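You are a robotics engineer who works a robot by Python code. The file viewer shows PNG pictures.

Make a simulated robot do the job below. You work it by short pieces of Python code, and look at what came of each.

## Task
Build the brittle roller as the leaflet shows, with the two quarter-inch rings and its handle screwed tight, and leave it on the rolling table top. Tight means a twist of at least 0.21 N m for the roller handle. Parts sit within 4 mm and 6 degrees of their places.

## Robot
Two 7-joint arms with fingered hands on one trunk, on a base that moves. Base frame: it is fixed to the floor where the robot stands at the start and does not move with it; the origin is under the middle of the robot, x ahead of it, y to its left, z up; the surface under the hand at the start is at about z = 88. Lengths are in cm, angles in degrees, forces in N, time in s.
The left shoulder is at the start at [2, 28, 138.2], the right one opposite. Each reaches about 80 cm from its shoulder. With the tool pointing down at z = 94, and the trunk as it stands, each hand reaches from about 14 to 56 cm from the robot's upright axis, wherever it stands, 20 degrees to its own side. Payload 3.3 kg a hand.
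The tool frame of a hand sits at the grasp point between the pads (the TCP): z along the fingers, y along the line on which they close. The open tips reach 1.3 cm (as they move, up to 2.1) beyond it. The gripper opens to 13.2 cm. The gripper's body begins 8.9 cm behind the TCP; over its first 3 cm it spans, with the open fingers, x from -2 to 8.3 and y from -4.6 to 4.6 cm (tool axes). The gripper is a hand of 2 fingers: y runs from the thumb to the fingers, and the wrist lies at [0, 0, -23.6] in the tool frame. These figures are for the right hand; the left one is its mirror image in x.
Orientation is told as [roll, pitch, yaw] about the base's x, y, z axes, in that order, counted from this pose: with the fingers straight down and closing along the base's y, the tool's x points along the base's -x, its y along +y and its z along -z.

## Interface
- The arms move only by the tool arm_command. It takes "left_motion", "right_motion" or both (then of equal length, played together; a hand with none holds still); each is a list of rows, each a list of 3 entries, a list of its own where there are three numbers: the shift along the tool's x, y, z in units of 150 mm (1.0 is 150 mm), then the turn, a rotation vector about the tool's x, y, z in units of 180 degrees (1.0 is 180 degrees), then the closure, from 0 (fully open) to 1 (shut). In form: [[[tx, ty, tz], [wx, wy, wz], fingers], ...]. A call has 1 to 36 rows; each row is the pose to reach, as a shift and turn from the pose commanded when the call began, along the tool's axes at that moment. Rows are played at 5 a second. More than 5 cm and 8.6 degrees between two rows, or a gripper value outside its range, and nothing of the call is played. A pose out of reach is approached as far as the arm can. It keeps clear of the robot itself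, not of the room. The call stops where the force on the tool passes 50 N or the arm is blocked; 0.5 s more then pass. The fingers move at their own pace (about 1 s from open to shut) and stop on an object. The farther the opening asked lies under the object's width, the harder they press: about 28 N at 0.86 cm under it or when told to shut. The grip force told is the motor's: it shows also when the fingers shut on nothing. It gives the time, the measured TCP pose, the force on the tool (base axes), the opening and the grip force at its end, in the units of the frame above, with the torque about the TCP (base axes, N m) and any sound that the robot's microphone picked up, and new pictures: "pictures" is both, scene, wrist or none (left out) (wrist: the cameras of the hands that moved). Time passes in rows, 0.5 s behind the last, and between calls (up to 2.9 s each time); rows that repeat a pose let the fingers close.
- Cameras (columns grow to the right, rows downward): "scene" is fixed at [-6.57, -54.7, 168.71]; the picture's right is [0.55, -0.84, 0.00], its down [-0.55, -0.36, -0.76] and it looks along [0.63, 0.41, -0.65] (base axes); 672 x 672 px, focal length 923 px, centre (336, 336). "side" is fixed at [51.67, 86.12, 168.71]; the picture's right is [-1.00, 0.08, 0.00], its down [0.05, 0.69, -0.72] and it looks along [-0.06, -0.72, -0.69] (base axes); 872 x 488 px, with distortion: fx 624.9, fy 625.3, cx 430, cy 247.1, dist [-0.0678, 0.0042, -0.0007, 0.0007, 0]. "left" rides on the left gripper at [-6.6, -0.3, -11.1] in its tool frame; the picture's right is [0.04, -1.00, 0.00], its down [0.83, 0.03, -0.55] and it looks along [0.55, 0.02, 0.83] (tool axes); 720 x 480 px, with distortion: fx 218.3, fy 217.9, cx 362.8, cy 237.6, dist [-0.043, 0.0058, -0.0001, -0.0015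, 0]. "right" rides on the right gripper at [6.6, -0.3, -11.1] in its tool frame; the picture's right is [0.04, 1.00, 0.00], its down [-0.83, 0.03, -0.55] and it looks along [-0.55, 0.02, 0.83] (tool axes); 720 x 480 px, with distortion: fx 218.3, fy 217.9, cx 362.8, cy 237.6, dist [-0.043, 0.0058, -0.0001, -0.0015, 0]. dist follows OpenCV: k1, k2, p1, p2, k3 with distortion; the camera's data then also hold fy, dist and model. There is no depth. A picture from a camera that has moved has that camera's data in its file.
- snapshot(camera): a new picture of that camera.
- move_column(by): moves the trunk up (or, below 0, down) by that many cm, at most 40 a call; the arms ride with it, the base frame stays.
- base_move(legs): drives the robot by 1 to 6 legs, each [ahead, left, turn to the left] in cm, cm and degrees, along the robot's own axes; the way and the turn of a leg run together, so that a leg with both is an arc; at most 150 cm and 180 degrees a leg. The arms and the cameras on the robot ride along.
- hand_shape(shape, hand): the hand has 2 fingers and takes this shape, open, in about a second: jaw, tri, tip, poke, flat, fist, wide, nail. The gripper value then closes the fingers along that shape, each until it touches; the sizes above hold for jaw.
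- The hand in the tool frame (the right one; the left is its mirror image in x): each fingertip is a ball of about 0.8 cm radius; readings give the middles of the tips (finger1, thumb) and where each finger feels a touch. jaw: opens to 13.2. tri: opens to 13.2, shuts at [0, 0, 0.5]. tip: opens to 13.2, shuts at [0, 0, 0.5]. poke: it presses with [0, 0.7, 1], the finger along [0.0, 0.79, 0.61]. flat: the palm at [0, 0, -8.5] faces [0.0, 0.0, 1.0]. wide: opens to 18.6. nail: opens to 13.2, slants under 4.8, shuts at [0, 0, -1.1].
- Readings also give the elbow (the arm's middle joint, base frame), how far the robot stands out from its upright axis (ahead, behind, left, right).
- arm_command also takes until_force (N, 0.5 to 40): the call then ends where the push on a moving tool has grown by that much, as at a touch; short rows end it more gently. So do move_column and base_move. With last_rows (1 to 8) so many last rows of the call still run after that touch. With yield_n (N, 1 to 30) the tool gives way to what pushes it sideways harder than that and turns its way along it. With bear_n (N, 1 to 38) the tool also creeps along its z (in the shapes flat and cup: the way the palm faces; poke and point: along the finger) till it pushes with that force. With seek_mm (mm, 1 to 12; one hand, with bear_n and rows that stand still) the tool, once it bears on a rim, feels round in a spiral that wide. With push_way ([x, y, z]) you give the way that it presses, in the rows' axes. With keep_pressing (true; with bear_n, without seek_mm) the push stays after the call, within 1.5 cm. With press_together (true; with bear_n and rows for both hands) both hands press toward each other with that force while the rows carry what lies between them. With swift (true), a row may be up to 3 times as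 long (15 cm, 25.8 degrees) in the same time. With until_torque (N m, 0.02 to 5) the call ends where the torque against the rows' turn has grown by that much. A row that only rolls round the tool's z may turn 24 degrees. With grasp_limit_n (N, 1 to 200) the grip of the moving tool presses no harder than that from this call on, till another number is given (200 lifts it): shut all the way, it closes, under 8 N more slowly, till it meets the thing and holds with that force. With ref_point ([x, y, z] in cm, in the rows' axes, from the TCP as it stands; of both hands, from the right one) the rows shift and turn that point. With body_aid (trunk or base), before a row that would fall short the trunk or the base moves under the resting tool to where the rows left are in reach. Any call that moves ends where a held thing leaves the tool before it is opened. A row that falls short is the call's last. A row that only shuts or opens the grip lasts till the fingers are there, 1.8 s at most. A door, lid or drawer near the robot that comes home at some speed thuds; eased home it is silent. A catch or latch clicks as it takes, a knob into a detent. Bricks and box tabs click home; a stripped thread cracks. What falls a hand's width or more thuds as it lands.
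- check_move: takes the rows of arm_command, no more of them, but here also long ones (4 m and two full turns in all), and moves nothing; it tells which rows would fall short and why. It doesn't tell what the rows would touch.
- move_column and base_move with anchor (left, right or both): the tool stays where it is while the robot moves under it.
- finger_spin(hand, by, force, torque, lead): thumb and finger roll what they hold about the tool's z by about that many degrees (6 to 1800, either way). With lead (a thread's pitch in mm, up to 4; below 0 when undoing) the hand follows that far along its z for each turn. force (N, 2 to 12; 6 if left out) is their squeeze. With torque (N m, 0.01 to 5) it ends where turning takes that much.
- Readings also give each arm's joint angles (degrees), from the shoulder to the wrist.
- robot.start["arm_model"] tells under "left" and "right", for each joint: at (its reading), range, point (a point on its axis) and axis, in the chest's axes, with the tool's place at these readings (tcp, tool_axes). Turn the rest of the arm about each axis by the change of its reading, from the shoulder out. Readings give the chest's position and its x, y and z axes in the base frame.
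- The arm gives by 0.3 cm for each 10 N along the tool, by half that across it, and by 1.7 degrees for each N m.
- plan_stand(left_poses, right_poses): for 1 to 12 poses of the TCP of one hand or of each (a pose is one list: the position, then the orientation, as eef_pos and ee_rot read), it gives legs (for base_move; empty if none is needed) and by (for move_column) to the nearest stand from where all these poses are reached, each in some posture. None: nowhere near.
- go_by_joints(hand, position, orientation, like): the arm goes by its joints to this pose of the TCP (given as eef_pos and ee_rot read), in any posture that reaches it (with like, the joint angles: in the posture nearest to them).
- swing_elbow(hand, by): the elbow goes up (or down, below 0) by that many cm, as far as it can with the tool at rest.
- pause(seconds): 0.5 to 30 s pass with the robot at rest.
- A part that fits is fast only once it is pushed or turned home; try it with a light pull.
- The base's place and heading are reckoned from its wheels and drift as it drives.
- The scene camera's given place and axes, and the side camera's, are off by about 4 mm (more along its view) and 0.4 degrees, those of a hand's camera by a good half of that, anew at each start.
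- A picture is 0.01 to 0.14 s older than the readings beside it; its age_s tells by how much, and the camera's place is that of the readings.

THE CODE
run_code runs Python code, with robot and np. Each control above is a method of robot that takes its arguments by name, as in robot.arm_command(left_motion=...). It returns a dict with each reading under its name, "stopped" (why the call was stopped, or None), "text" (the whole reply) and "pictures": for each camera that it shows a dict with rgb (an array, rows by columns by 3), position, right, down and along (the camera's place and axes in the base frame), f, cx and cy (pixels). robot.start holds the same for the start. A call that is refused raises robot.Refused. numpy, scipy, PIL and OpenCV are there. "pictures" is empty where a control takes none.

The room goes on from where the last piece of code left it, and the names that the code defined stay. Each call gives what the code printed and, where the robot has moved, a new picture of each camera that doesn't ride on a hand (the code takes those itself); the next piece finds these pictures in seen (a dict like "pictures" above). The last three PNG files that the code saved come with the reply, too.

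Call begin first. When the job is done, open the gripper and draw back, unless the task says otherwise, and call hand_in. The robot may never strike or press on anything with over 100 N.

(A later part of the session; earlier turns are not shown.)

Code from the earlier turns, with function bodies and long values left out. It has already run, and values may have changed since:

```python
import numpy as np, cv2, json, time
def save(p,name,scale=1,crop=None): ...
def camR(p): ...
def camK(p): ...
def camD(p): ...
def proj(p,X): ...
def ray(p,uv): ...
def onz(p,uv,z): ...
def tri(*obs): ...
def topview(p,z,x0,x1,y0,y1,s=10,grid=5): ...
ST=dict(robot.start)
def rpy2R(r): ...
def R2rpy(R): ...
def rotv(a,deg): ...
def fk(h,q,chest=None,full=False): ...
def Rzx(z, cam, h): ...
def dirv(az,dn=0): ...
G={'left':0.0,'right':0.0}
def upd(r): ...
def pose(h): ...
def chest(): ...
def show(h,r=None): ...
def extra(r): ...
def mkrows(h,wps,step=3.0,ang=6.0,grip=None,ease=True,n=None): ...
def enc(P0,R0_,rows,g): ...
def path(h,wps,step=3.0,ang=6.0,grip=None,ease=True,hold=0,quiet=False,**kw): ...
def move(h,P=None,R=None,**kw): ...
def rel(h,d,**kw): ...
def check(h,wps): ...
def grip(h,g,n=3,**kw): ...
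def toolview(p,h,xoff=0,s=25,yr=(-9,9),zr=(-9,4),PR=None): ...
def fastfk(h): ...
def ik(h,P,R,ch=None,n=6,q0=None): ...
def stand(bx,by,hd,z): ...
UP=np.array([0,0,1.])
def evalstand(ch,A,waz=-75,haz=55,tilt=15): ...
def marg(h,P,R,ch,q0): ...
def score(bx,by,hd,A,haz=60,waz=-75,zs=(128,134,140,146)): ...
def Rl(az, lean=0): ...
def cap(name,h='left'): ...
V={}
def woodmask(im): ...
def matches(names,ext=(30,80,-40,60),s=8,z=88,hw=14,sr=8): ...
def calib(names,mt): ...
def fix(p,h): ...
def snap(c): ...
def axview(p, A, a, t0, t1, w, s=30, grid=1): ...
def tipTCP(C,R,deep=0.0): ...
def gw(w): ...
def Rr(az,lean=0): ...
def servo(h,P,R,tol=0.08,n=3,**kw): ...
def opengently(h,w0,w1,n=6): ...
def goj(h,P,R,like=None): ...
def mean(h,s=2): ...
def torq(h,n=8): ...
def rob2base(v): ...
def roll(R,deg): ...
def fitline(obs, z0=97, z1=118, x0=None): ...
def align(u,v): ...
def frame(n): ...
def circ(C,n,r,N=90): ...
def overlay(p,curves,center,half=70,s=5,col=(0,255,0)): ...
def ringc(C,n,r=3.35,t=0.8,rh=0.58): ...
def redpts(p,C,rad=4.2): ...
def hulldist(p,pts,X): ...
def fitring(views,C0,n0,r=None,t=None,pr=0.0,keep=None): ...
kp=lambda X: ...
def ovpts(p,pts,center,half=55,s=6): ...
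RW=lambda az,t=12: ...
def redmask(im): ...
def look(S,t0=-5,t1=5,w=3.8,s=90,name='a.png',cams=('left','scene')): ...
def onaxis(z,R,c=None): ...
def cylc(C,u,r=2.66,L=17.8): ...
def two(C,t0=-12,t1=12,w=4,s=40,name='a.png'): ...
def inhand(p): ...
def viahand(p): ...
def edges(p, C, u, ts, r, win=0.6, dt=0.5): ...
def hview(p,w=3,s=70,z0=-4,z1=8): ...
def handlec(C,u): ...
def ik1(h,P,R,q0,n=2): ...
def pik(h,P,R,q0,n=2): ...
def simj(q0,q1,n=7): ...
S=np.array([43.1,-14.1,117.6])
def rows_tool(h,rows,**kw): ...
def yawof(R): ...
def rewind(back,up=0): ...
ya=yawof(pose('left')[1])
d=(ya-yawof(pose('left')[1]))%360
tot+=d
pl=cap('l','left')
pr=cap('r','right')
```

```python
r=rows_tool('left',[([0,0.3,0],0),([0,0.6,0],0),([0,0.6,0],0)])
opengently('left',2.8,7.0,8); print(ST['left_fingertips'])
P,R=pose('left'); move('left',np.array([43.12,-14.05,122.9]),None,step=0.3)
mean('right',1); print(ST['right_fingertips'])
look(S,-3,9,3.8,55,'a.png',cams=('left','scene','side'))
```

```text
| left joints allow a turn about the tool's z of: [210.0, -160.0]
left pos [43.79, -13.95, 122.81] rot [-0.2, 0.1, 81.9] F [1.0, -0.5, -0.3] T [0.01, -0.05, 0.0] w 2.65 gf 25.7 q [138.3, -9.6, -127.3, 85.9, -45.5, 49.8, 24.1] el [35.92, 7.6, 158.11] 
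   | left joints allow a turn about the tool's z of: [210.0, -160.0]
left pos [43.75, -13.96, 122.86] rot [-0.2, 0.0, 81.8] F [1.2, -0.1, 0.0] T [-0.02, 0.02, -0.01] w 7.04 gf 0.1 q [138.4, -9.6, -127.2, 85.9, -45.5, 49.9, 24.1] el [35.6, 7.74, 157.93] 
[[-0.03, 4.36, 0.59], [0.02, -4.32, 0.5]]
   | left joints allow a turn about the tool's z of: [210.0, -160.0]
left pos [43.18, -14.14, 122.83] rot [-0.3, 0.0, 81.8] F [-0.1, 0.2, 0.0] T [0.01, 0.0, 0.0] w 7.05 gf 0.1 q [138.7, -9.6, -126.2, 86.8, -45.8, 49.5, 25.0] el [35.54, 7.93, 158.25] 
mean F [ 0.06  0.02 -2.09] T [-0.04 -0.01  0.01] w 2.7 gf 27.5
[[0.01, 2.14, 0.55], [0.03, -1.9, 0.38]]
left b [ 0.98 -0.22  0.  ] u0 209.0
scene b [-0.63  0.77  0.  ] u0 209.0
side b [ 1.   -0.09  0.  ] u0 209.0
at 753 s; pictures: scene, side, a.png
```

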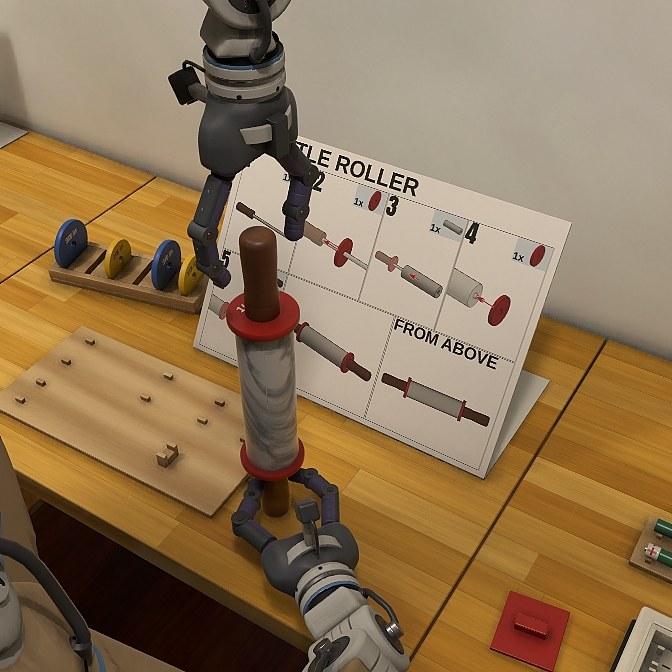

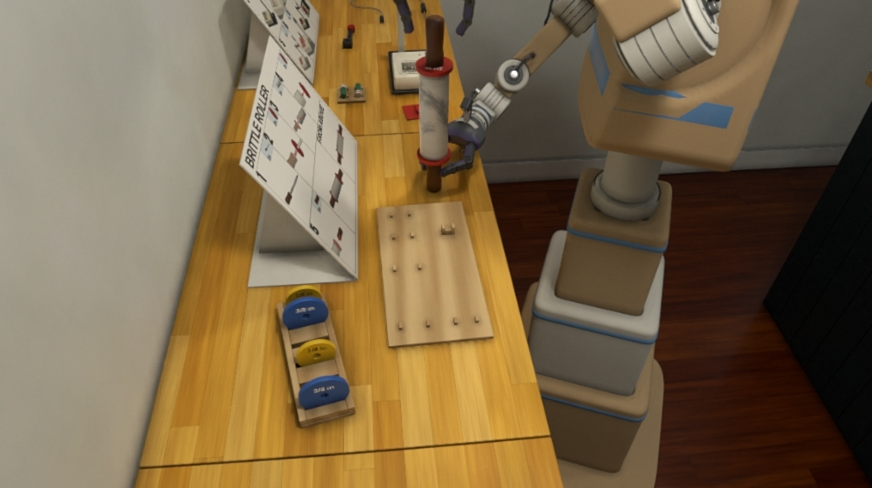

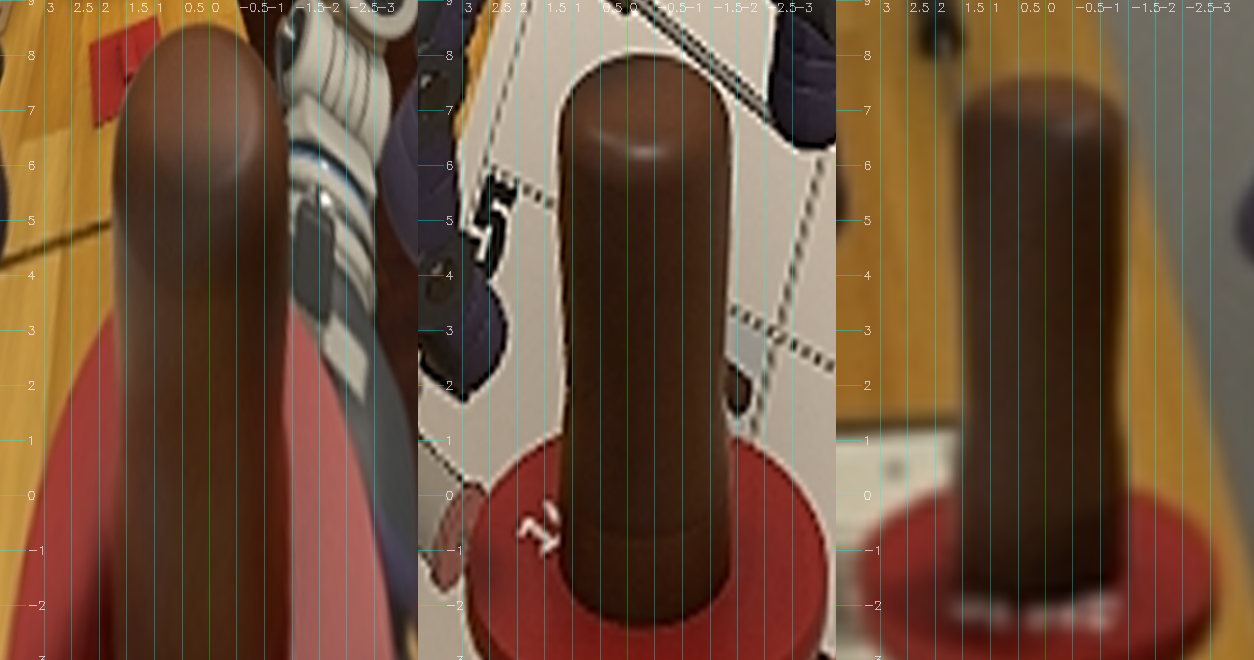

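```python
R3=Rl(150,0)
move('left',np.array([43.25,-14.08,123.0]),R3,step=0.3,ang=8)
Tl0=torq('left',8)
grip('left',gw(3.6),3); grip('left',1.0,4,grasp_limit_n=200)
def both(n=6):
    L=[];Rr_=[];F=[];Fr=[]
    for i in range(n):
        r=upd(robot.pause(seconds=0.5)); L.append(r['left_ft_torque']); Rr_.append(r['right_ft_torque']); F.append(r['left_mean force']); Fr.append(r['right_mean force'])
    L=np.mean(L,0);Rr_=np.mean(Rr_,0)
    print('  yaw %.1f'%yawof(pose('left')[1]),'TL',L.round(3),'TR',Rr_.round(3),'FL',np.mean(F,0).round(1),'FR',np.mean(Fr,0).round(1),'tipsL',[t[1] for t in r['left_fingertips']],'tipsR',[t[1:] for t in r['right_fingertips']],r['left_grip_width'],r['left_grasp_force'])
    return L,Rr_
def twist(a,n=3):
    rr=[[[0,0,0],[0,0,float(a*k/n)/180],float(G['left'])] for k in range(1,n+1)]
    r=upd(robot.arm_command(left_motion=rr))
    for l in r['text'].split('\n'):
        if 'sound' in l or 'stopp' in l or 'heard' in l or 'micro' in l: print(l)
    return r
both()
for k in range(5):
    twist(3); L,Rr_=both(4)
    if L[2]>0.2 or abs(sum(t[1] for t in ST['left_fingertips']))>0.6: break
```

```text
| left joints allow a turn about the tool's z of: [280.0, -90.0]
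left pos [43.3, -14.19, 123.02] rot [0.2, 0.0, 150.5] F [0.5, 0.2, -0.7] T [0.05, 0.0, -0.01] w 7.03 gf 0.1 q [131.5, -7.3, -114.8, 82.1, -65.1, 44.5, 83.2] el [37.58, 7.76, 156.0] 
torque [-0.01 -0.    0.01] [0.02 0.02 0.01]
   | left joints allow a turn about the tool's z of: [280.0, -90.0]
left pos [43.3, -14.2, 123.02] rot [0.2, -0.1, 150.3] F [0.8, 0.0, -0.2] T [-0.02, 0.01, -0.01] w 3.6 gf 0.0 q [131.5, -7.3, -114.8, 82.1, -65.1, 44.6, 83.1] el [37.93, 7.87, 155.91] 
   tips [[0.02, 2.65, 0.49], [0.05, -2.64, 0.44]]
   | left joints allow a turn about the tool's z of: [280.0, -90.0]
left pos [43.17, -14.13, 123.19] rot [0.3, 0.0, 150.4] F [-0.2, -0.5, 3.7] T [-0.02, -0.02, 0.03] w 1.62 gf 0.0 q [131.6, -7.2, -114.8, 82.0, -65.1, 44.7, 82.9] el [37.93, 7.87, 155.91] 
   tips [[-0.07, 2.63, 0.83], [0.01, -1.98, 0.72]]
  yaw -29.7 TL [ 0.04 -0.02 -0.03] TR [ 0.01 -0.02  0.04] FL [0.3 0.6 0.8] FR [-1.5 -2.5 -1.1] tipsL [3.53, -0.87] tipsR [[2.03, 0.56], [-1.99, 0.47]] 2.36 27.6
  yaw -32.5 TL [ 0.03 -0.02  0.02] TR [-0.03 -0.09  0.02] FL [0.5 0.4 0.1] FR [-1.3 -2.8 -1.1] tipsL [2.99, -0.46] tipsR [[2.03, 0.36], [-2.08, 0.5]] 2.02 28.1
at 769 s; pictures: scene, side
```

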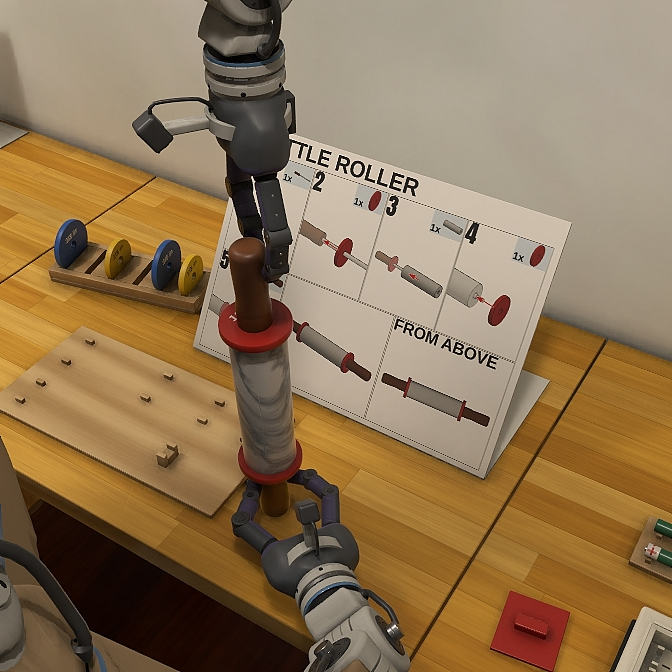

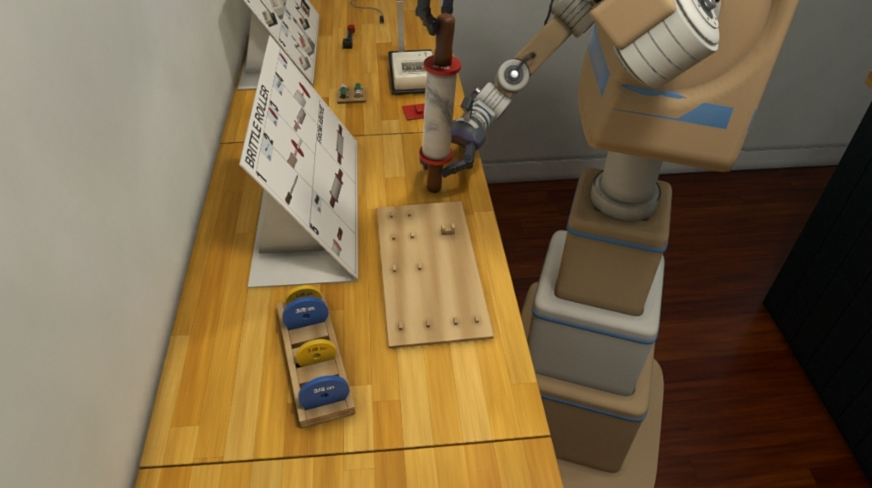

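```python
pl=cap('l','left'); pr=cap('r','right')
save(np.hstack([pl['rgb'][80:400,200:520],pr['rgb'][60:380,200:520]]),'b.png',2)
look(np.array([43.1,-14.1,88.]),-2,40,5,22,'a.png',cams=('scene','side'))
print(ST['left_fingertips'],ST.get('left_touch'),ST['right_fingertips'],ST['right_touch']); print(pose('left')); print(ST['text'])
```

```text
scene b [-0.63  0.77  0.  ] u0 110
side b [ 1.   -0.09  0.  ] u0 110
[[-0.01, 2.99, 0.46], [0.07, -0.46, 0.46]] [[0.0, 1.58, 0.43], [0.02, -1.55, 0.46]] [[-0.01, 2.03, 0.36], [0.04, -2.08, 0.5]] [[0.09, 1.47, 0.38], [0.0, -1.62, 0.41]]
(array([ 43.35, -14.11, 122.97]), array([[ 0.84, -0.54, -0.  ],
       [-0.54, -0.84, -0.  ],
       [-0.  ,  0.  , -1.  ]]))
time_s: 0.0
left_eef_pos: [38.22, 33.45, 112.23]
left_ee_rot: [0.0, 0.0, -0.1]
left_contact_force: [0.3, 0.0, 0.8]
left_ft_torque: [0.01, 0.02, 0.01]
left_grip_width: 13.2
left_grasp_force: 0.1
left_shape: jaw
left_fingertips: [[-0.01, 7.41, 0.55], [-0.01, -7.51, 0.53]]
left_joint angles: [109.2, 46.3, -107.0, 104.5, -83.8, 11.8, -123.1]
left_elbow: [23.31, 46.97, 144.47]
right_eef_pos: [40.71, -4.86, 128.71]
right_ee_rot: [-0.1, 0.1, 0.1]
right_contact_force: [0.1, 0.7, 1.0]
right_ft_torque: [0.0, 0.0, 0.02]
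right_grip_width: 13.2
right_grasp_force: 0.1
right_shape: jaw
right_fingertips: [[0.09, 7.41, 0.51], [0.03, -7.39, 0.45]]
right_joint angles: [137.7, -12.1, -125.5, 67.8, -65.7, 59.7, 77.9]
right_elbow: [22.01, -19.53, 157.66]
trunk travel left (down, up): [-66.2, 9.8]
robot x, y, heading: [-0.15, 0.33, -0.1]
stands out: [47.4, 28.0, 54.4, 34.0]
chest position: [0.55, 0.29, 138.16]
chest axes: [[1.0, 0.0, -0.0053], [0.0, 1.0, -0.0017], [0.0053, 0.0017, 1.0]]
at 769 s; pictures: b.png, a.png
```

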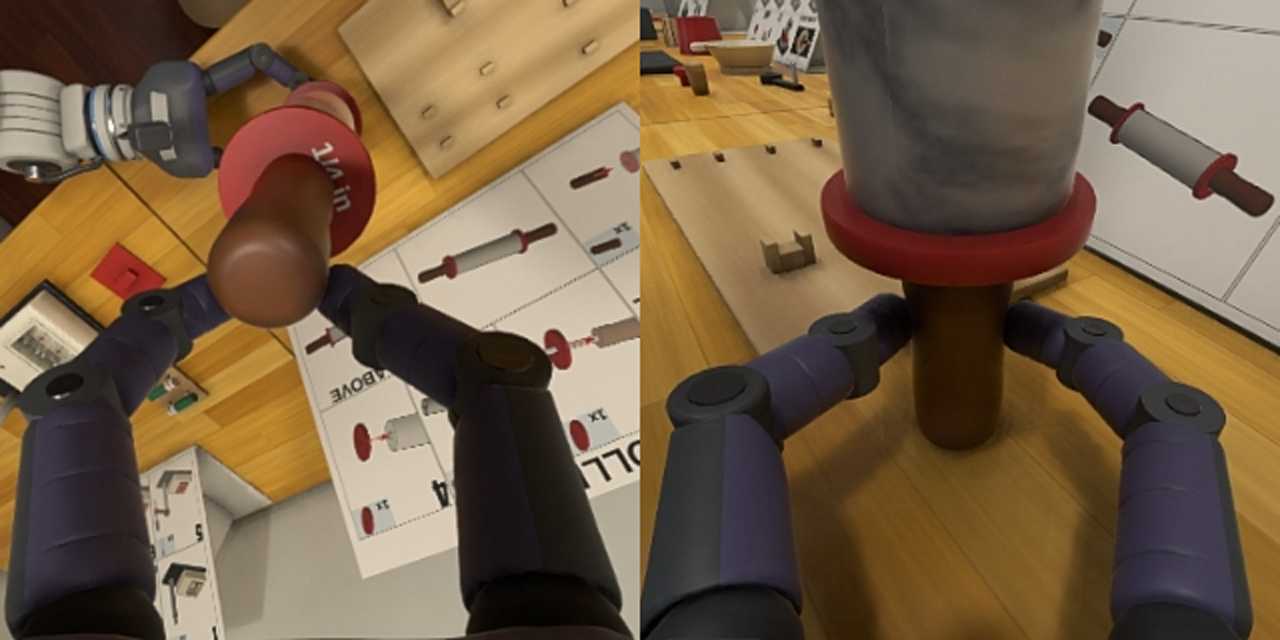

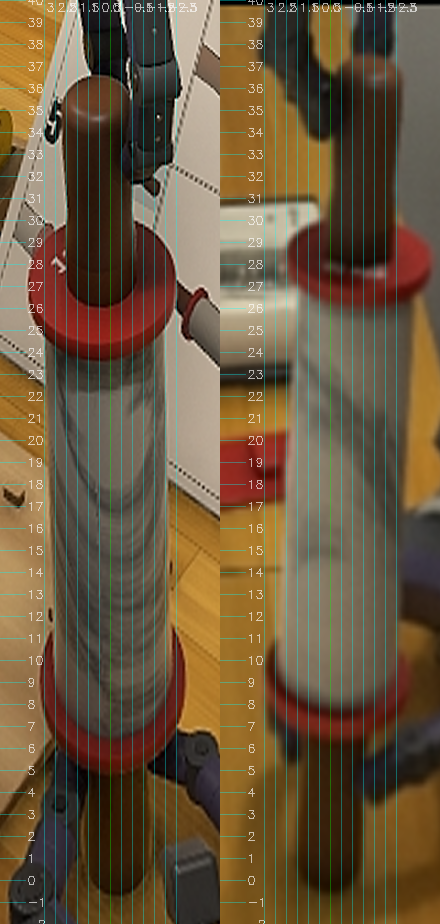

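```python
r=upd(robot.pause(seconds=0.5)); print([l for l in r['text'].split('\n') if 'left' in l or 'touch' in l])
opengently('left',2.2,8.0,8); print(ST['left_fingertips'])
both(3)
pl=cap('l','left'); pr=cap('r','right')
save(np.hstack([pl['rgb'][80:400,200:520],pr['rgb'][60:380,200:520]]),'b.png',2)
look(np.array([43.1,-14.1,88.]),-2,40,5,22,'a.png',cams=('scene','side'))
```

```text
['left_eef_pos: [43.27, -14.09, 123.16]', 'left_ee_rot: [0.3, 0.0, 147.5]', 'left_contact_force: [0.5, -0.5, 0.2]', 'left_mean force: [0.51, -0.13, 0.1]', 'left_ft_torque: [-0.01, 0.0, 0.0]', 'left_grip_width: 1.38', 'left_grasp_force: 0.0', 'left_shape: jaw', 'left_fingertips: [[-0.01, 1.96, 0.26], [0.04, 0.39, -0.19]]', 'left_joint angles: [131.8, -7.1, -115.2, 82.3, -64.4, 44.8, 80.4]', 'left_elbow: [37.94, 8.12, 155.96]', 'right_touch: [[0.03, 1.46, 0.47], [0.0, -1.69, 0.46]]', 'trunk travel left (down, up): [-66.0, 10.1]']
   | left joints allow a turn about the tool's z of: [280.0, -100.0]
left pos [43.28, -14.1, 123.14] rot [0.3, -0.1, 147.5] F [-0.6, -0.3, 0.3] T [0.03, 0.03, -0.01] w 7.85 gf 0.2 q [131.8, -7.1, -115.1, 82.5, -64.4, 44.8, 80.5] el [37.94, 8.12, 155.96] 
[[-0.03, 4.81, 0.54], [-0.05, -4.81, 0.51]]
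  yaw -32.5 TL [ 0.   -0.01 -0.01] TR [ 0.   -0.04 -0.04] FL [-0.1 -0.4 -0.2] FR [ 1.5 -0.6 -1.2] tipsL [4.81, -4.81] tipsR [[2.01, 0.46], [-2.1, 0.34]] 7.88 0.0
scene b [-0.63  0.77  0.  ] u0 110
side b [ 1.   -0.09  0.  ] u0 110
at 775 s; pictures: scene, side, b.png, a.png
```

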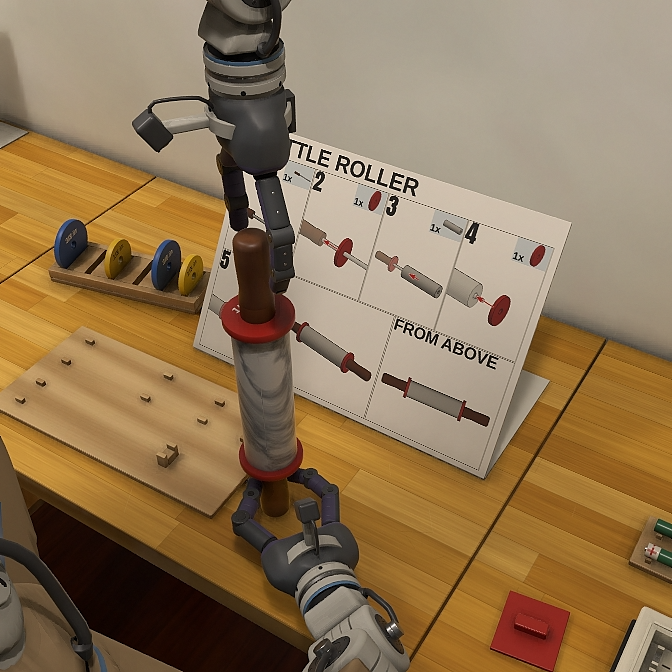

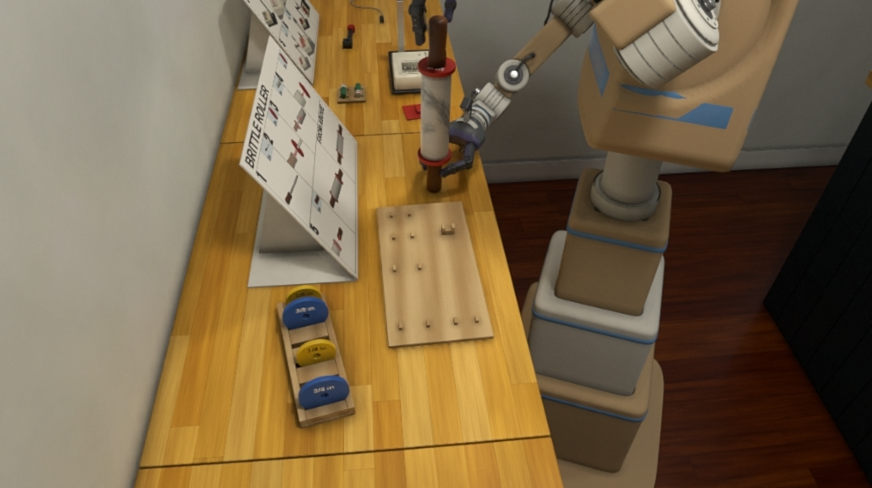

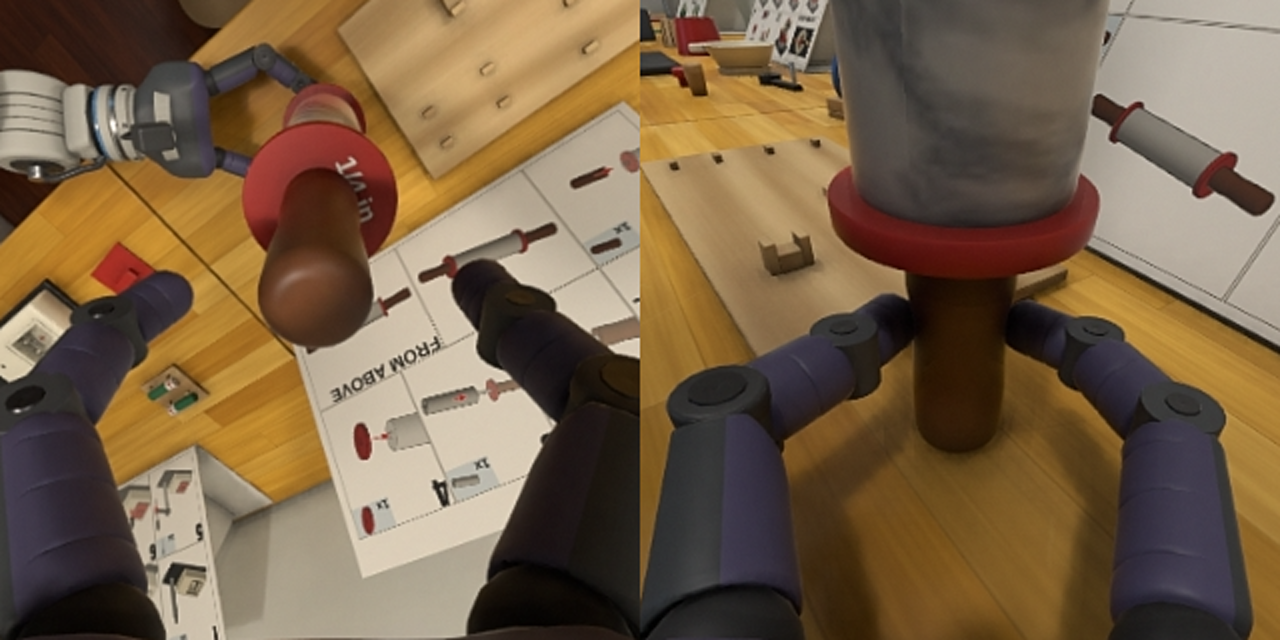

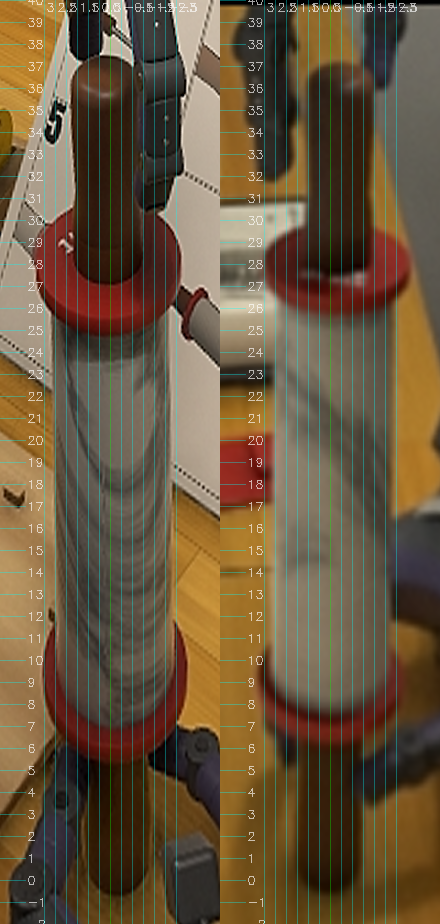

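```python
look(S,-3,9,3.8,55,'a.png',cams=('left','scene','side'))
```

```text
left b [ 0.6  0.8 -0. ] u0 209.0
scene b [-0.63  0.77  0.  ] u0 209.0
side b [ 1.   -0.09  0.  ] u0 209.0
at 775 s; pictures: a.png
```

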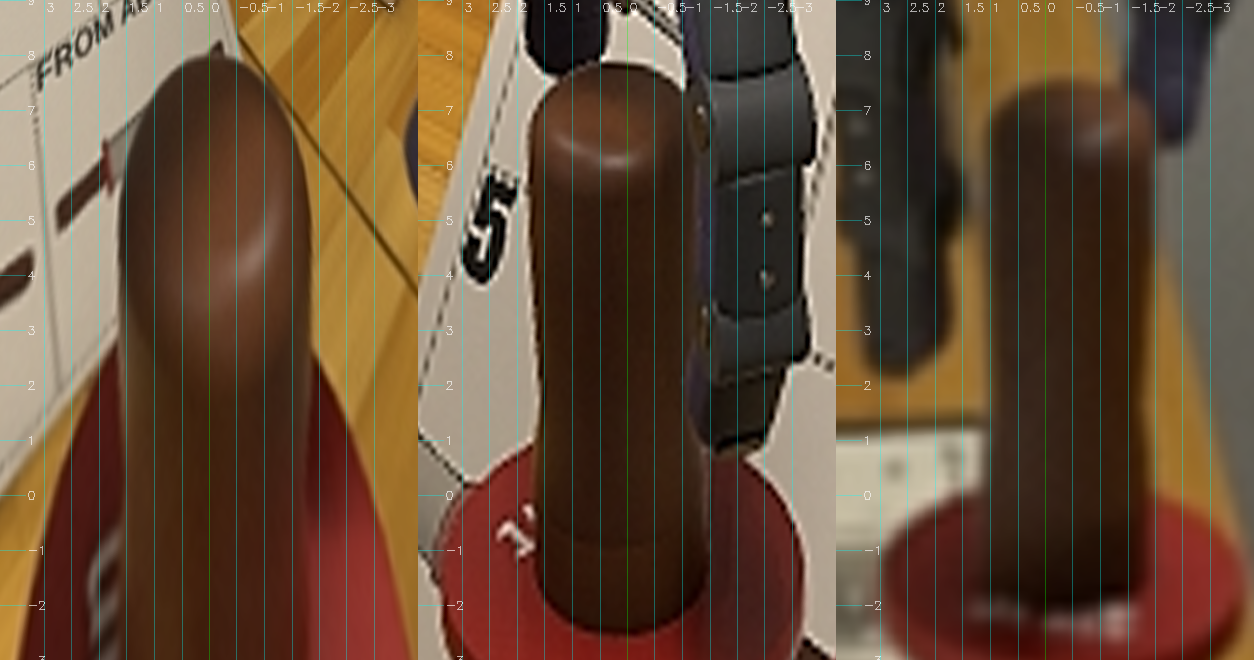

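```python
move('left',np.array([42.67,-13.88,122.9]),Rl(150,0),step=0.3,ang=3)
grip('left',gw(4.0),3)
look(S,-3,9,3.8,55,'a.png',cams=('left','scene','side'))
def lstate(r): print('   t',r['time_s'],'w',r['left_grip_width'],'gf',r['left_grasp_force'],'tips',r['left_fingertips'],'touch',r.get('left_touch'),'F',r['left_contact_force'],'T',r['left_ft_torque'])
for w in (3.5,3.15,2.8):
    G['left']=gw(w); r=upd(robot.arm_command(left_motion=[[[0,0,0],[0,0,0],float(gw(w))]]*2,grasp_limit_n=5)); lstate(r)
    lstate(upd(robot.pause(seconds=0.5)))
pl=cap('l','left'); save(pl['rgb'][80:400,200:520],'b.png',2)
```

```text
| left joints allow a turn about the tool's z of: [280.0, -90.0]
left pos [42.57, -13.98, 122.83] rot [0.2, 0.4, 149.6] F [-0.3, -0.7, 0.3] T [0.01, 0.01, 0.0] w 7.88 gf 0.0 q [131.4, -6.4, -113.3, 84.8, -65.1, 42.7, 84.4] el [38.0, 8.24, 155.77] 
   | left joints allow a turn about the tool's z of: [280.0, -90.0]
left pos [42.58, -13.98, 122.85] rot [0.2, 0.4, 149.6] F [0.1, -0.2, 0.1] T [-0.02, 0.01, 0.0] w 4.1 gf 0.0 q [131.4, -6.4, -113.3, 84.8, -65.1, 42.8, 84.3] el [38.0, 8.24, 155.77] 
   tips [[0.0, 2.8, 0.52], [-0.04, -2.75, 0.37]]
left b [ 0.53  0.85 -0.  ] u0 209.0
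scene b [-0.63  0.77  0.  ] u0 209.0
side b [ 1.   -0.09  0.  ] u0 209.0
   t 778.7 w 3.43 gf 0.0 tips [[0.01, 2.41, 0.44], [0.07, -2.48, 0.51]] touch None F [0.4, -0.9, -0.1] T [0.0, 0.02, -0.04]
   t 779.2 w 3.48 gf 0.0 tips [[-0.09, 2.55, 0.53], [0.07, -2.48, 0.51]] touch None F [0.0, 0.3, -0.3] T [0.0, 0.05, 0.0]
   t 780.0 w 3.35 gf 0.0 tips [[0.01, 2.24, 0.59], [-0.04, -2.47, 0.37]] touch None F [-0.3, -0.9, -0.2] T [0.0, 0.02, 0.05]
   t 780.5 w 3.3 gf 0.0 tips [[-0.01, 2.38, 0.52], [-0.06, -2.38, 0.39]] touch None F [0.5, -0.3, 0.7] T [0.0, 0.04, -0.01]
   t 781.3 w 3.12 gf 5.2 tips [[0.05, 2.3, 0.49], [0.05, -2.29, 0.4]] touch None F [-0.1, 0.3, 0.5] T [-0.02, 0.02, 0.01]
   t 781.8 w 3.04 gf 5.2 tips [[0.05, 2.3, 0.49], [0.05, -2.29, 0.4]] touch None F [-0.3, -0.5, 0.0] T [0.04, -0.04, -0.03]
at 782 s; pictures: scene, side, a.png, b.png
```

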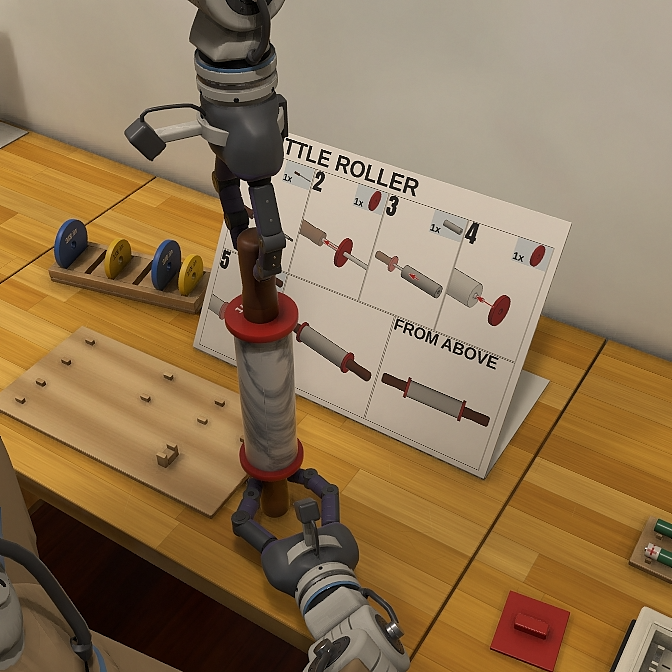

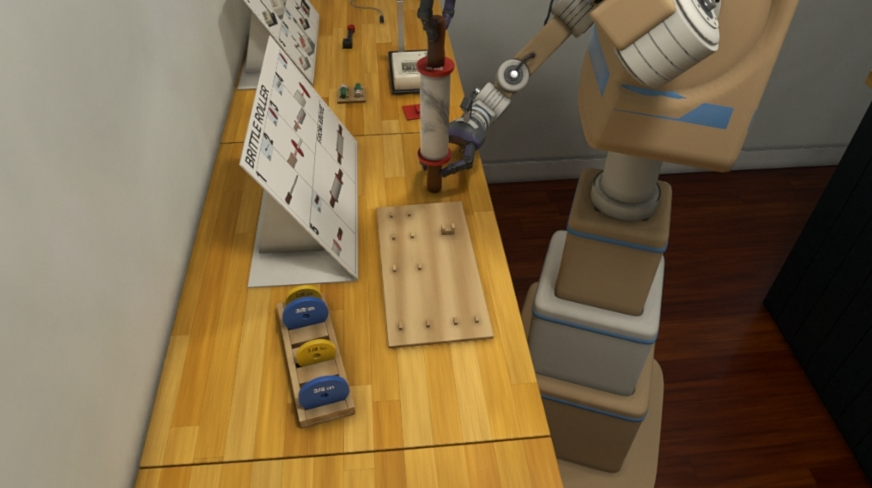

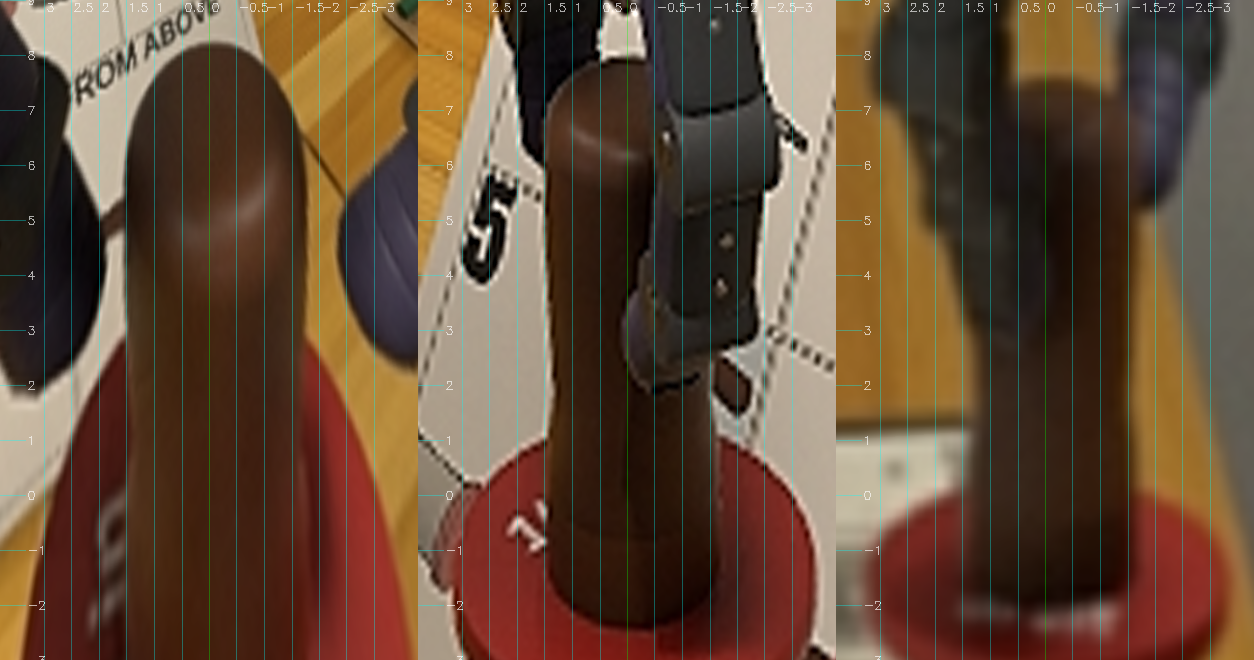

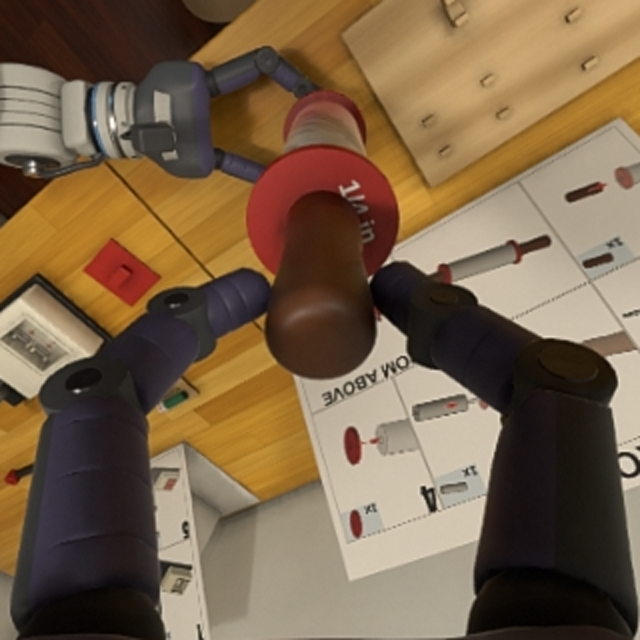

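```python
opengently('left',3.1,4.2,3)
move('left',np.array([42.92,-14.06,122.7]),Rl(150,0),step=0.2,ang=3)
upd(robot.pause(seconds=3))
def hpos(t=5.0,show_=True):
    # lateral centre of the top handle in scene and side views, by edges
    out=[];ims=[]
    for c in ('scene','side'):
        p=snap(c); im,b,d=axview(p,S,UP,-3,9,3.8,55,0); im=np.ascontiguousarray(np.rot90(im)); ims.append(im)
    return ims
look(S,-3,9,3.8,55,'a.png',cams=('left','scene','side'))
p=V['last_left']; P,R=pose('left')
ov=overlay(p,handlec(np.array([P[0],P[1],116.2]),UP),P+[0,0,-2],half=70,s=5); save(ov,'b.png')
```

```text
| left joints allow a turn about the tool's z of: [280.0, -90.0]
left pos [42.58, -13.98, 122.84] rot [0.2, 0.4, 149.6] F [0.6, -0.5, 1.0] T [-0.02, 0.03, -0.02] w 4.28 gf 0.0 q [131.4, -6.4, -113.3, 84.8, -65.1, 42.8, 84.3] el [38.0, 8.24, 155.77] 
   | left joints allow a turn about the tool's z of: [280.0, -90.0]
left pos [42.98, -13.95, 122.83] rot [-0.1, -0.2, 150.2] F [-0.7, 0.5, 0.5] T [-0.02, 0.0, -0.02] w 4.31 gf 0.1 q [131.1, -7.1, -114.3, 83.0, -65.3, 43.8, 83.5] el [37.57, 8.1, 155.32] 
left b [ 0.55  0.84 -0.  ] u0 209.0
scene b [-0.63  0.77  0.  ] u0 209.0
side b [ 1.   -0.09  0.  ] u0 209.0
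at 787 s; pictures: scene, side, a.png, b.png
```

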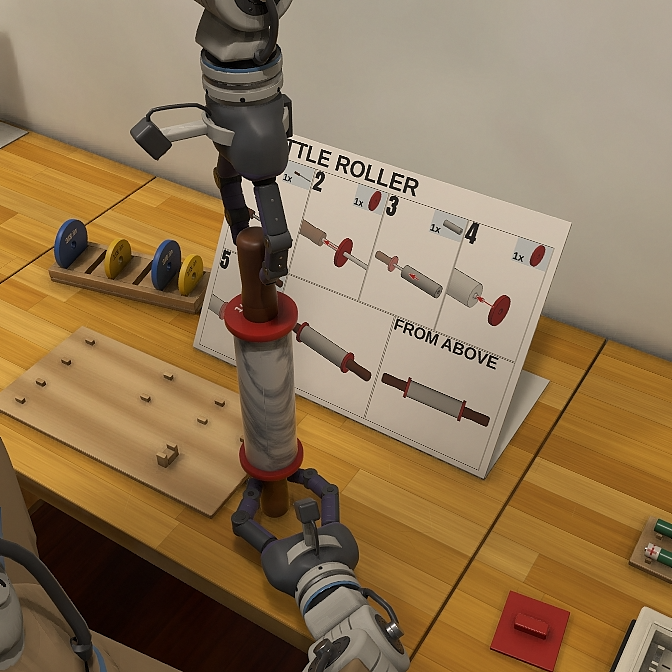

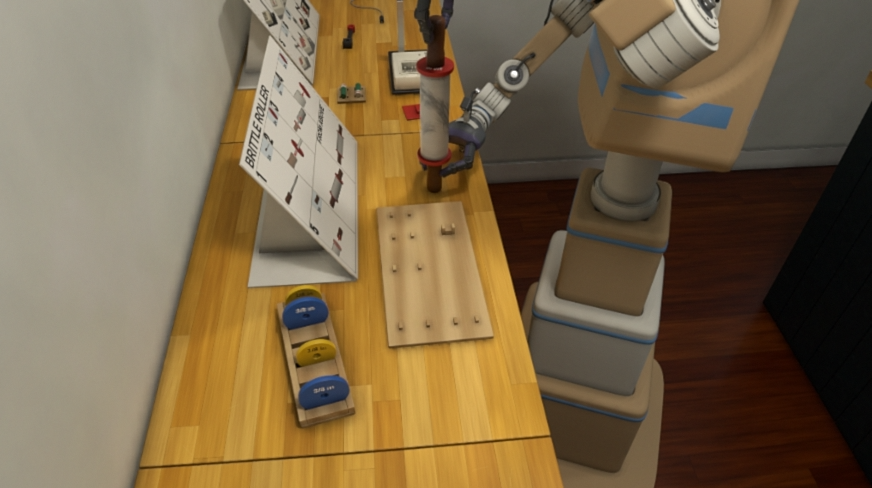

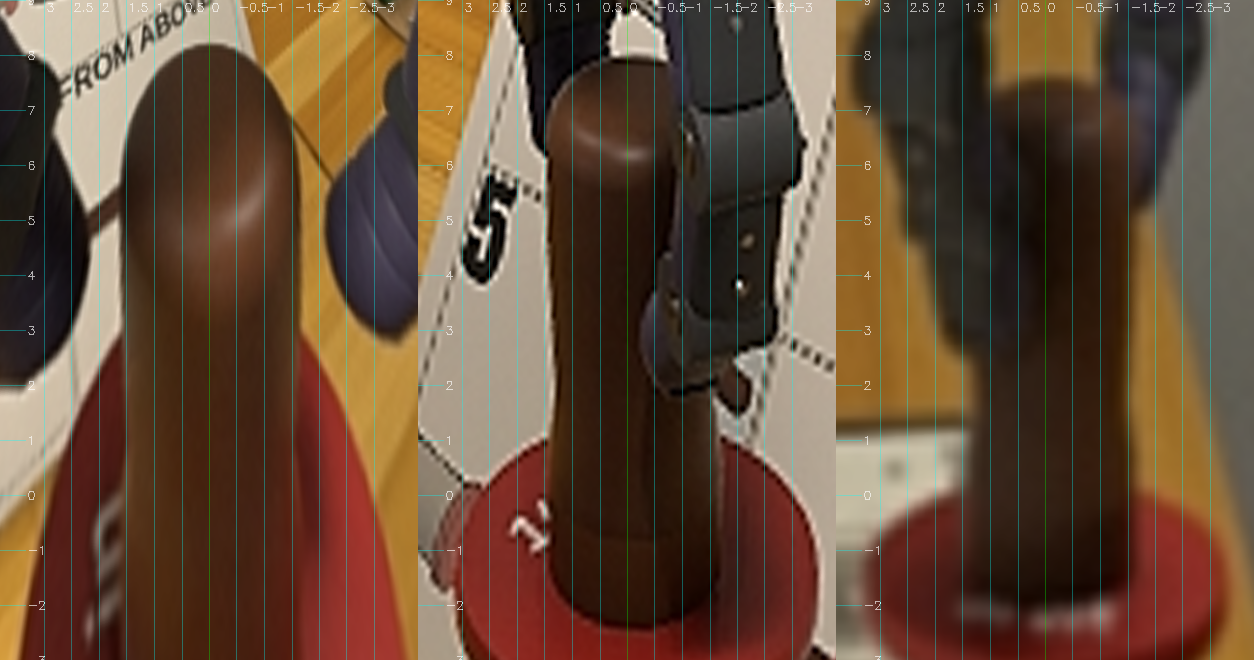

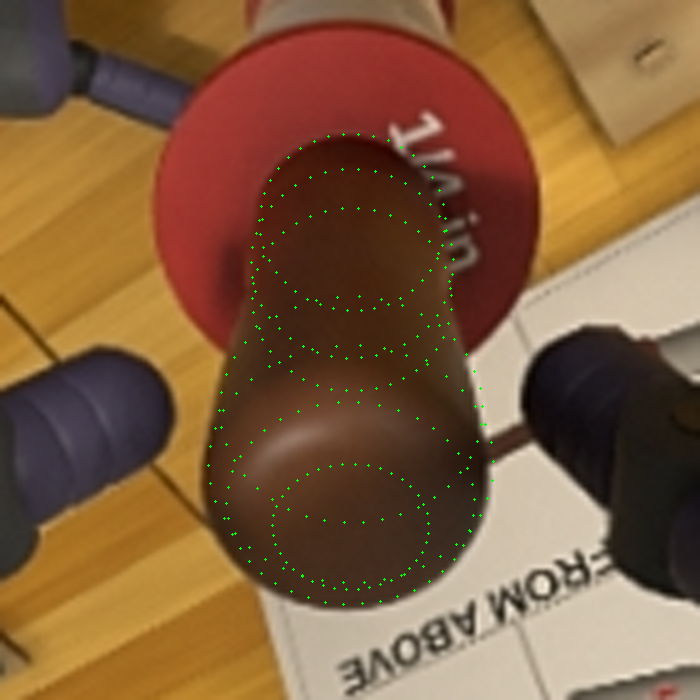

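```python
def setw(h,w,n=2,**kw):
    G[h]=gw(w); r=upd(robot.arm_command(**{h+'_motion':[[[0,0,0],[0,0,0],float(gw(w))]]*n},**kw)); lstate(r); r=upd(robot.pause(seconds=0.5)); lstate(r); return r
setw('left',3.4,grasp_limit_n=200)
for w in (2.9,2.55):
    r=setw('left',w)
    if abs(sum(t[1] for t in r['left_fingertips']))>0.6: break
both(3)
pl=cap('l','left'); save(pl['rgb'][80:400,200:520],'b.png',2)
```

```text
t 787.6 w 3.4 gf 0.0 tips [[0.02, 2.4, 0.5], [0.02, -2.4, 0.36]] touch None F [-1.1, -0.6, 0.5] T [0.02, -0.04, 0.01]
   t 788.1 w 3.46 gf 0.1 tips [[0.07, 2.51, 0.47], [-0.04, -2.51, 0.46]] touch None F [-0.4, 0.8, 0.2] T [0.01, -0.02, 0.0]
   t 789.6 w 3.02 gf 6.4 tips [[0.01, 2.34, 0.44], [0.07, -2.3, 0.55]] touch None F [-0.5, -0.7, 0.8] T [-0.03, 0.0, -0.01]
   t 790.1 w 3.01 gf 4.2 tips [[0.01, 2.34, 0.44], [0.02, -2.43, 0.48]] touch None F [-0.7, 0.2, 0.8] T [0.03, 0.0, -0.01]
   t 791.0 w 3.01 gf 13.6 tips [[0.01, 2.34, 0.44], [0.02, -2.22, 0.43]] touch None F [0.0, 0.2, 0.2] T [0.0, -0.01, 0.02]
   t 791.5 w 3.02 gf 14.2 tips [[0.01, 2.34, 0.44], [0.02, -2.22, 0.43]] touch None F [1.2, 0.1, 0.1] T [0.0, 0.0, 0.08]
  yaw -29.9 TL [-0.01  0.01 -0.03] TR [ 0.02  0.02 -0.01] FL [0.3 0.1 0. ] FR [-0.8  0.9 -1.8] tipsL [2.34, -2.22] tipsR [[2.06, 0.45], [-1.88, 0.4]] 3.02 14.1
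at 793 s; pictures: scene, side, b.png
```

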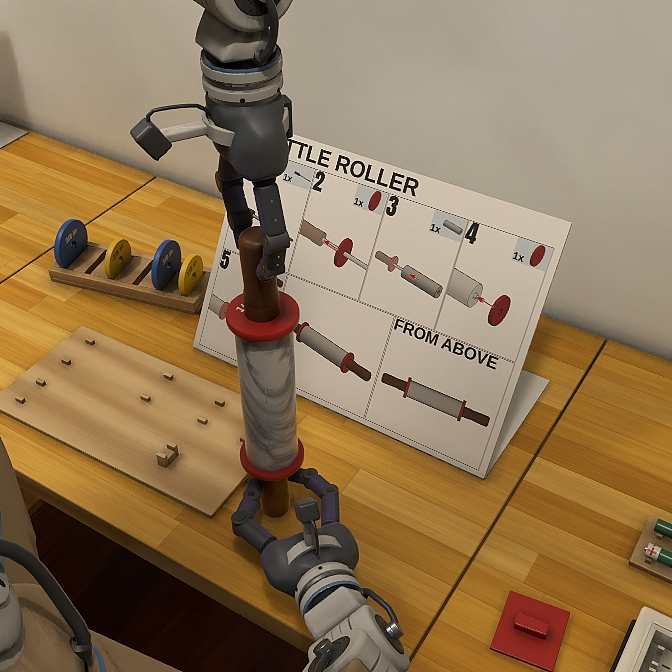

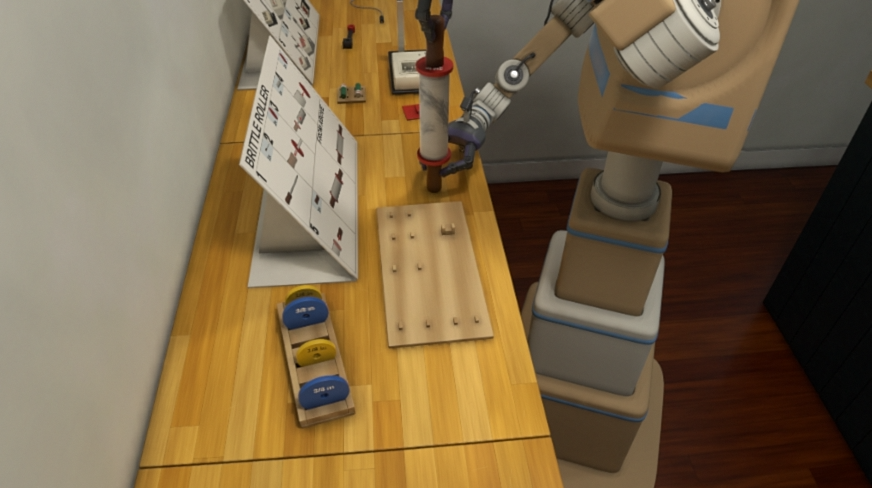

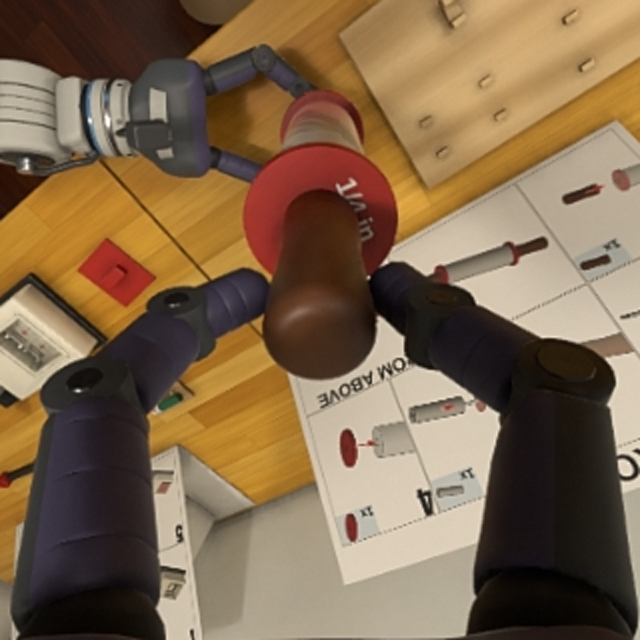

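```python
for k in range(4):
    twist(3); L,Rr_=both(4)
    if L[2]>0.2 or abs(sum(t[1] for t in ST['left_fingertips']))>0.6: break
pl=cap('l','left'); save(pl['rgb'][80:400,200:520],'b.png',2); print(ST['left_fingertips'])
```

```text
yaw -32.9 TL [-0.02  0.01  0.02] TR [ 0.03  0.07 -0.  ] FL [-0.3  0.2  0.3] FR [ 0.5 -0.2 -1.6] tipsL [2.16, -2.22] tipsR [[2.06, 0.45], [-2.0, 0.34]] 2.95 13.2
  yaw -36.0 TL [ 0.01 -0.02  0.01] TR [ 0.05  0.1  -0.03] FL [-0.7  0.6  0.8] FR [ 2.  -1.6 -1.2] tipsL [2.06, -2.28] tipsR [[2.06, 0.45], [-2.0, 0.34]] 2.64 3.2
  yaw -38.9 TL [-0.01  0.01  0.01] TR [ 0.09  0.12 -0.02] FL [-0.9  0.6  0.5] FR [ 2.6 -2.  -1.1] tipsL [2.06, -2.09] tipsR [[2.06, 0.45], [-2.0, 0.34]] 2.38 1.4
  yaw -41.6 TL [-0.    0.02  0.  ] TR [ 0.08  0.15 -0.02] FL [-0.8  0.8  0.1] FR [ 2.3 -2.1 -1.1] tipsL [2.06, -1.99] tipsR [[2.06, 0.45], [-2.0, 0.34]] 2.35 0.7
[[-0.04, 2.06, 0.46], [0.01, -1.99, 0.52]]
at 805 s; pictures: scene, side, b.png
```

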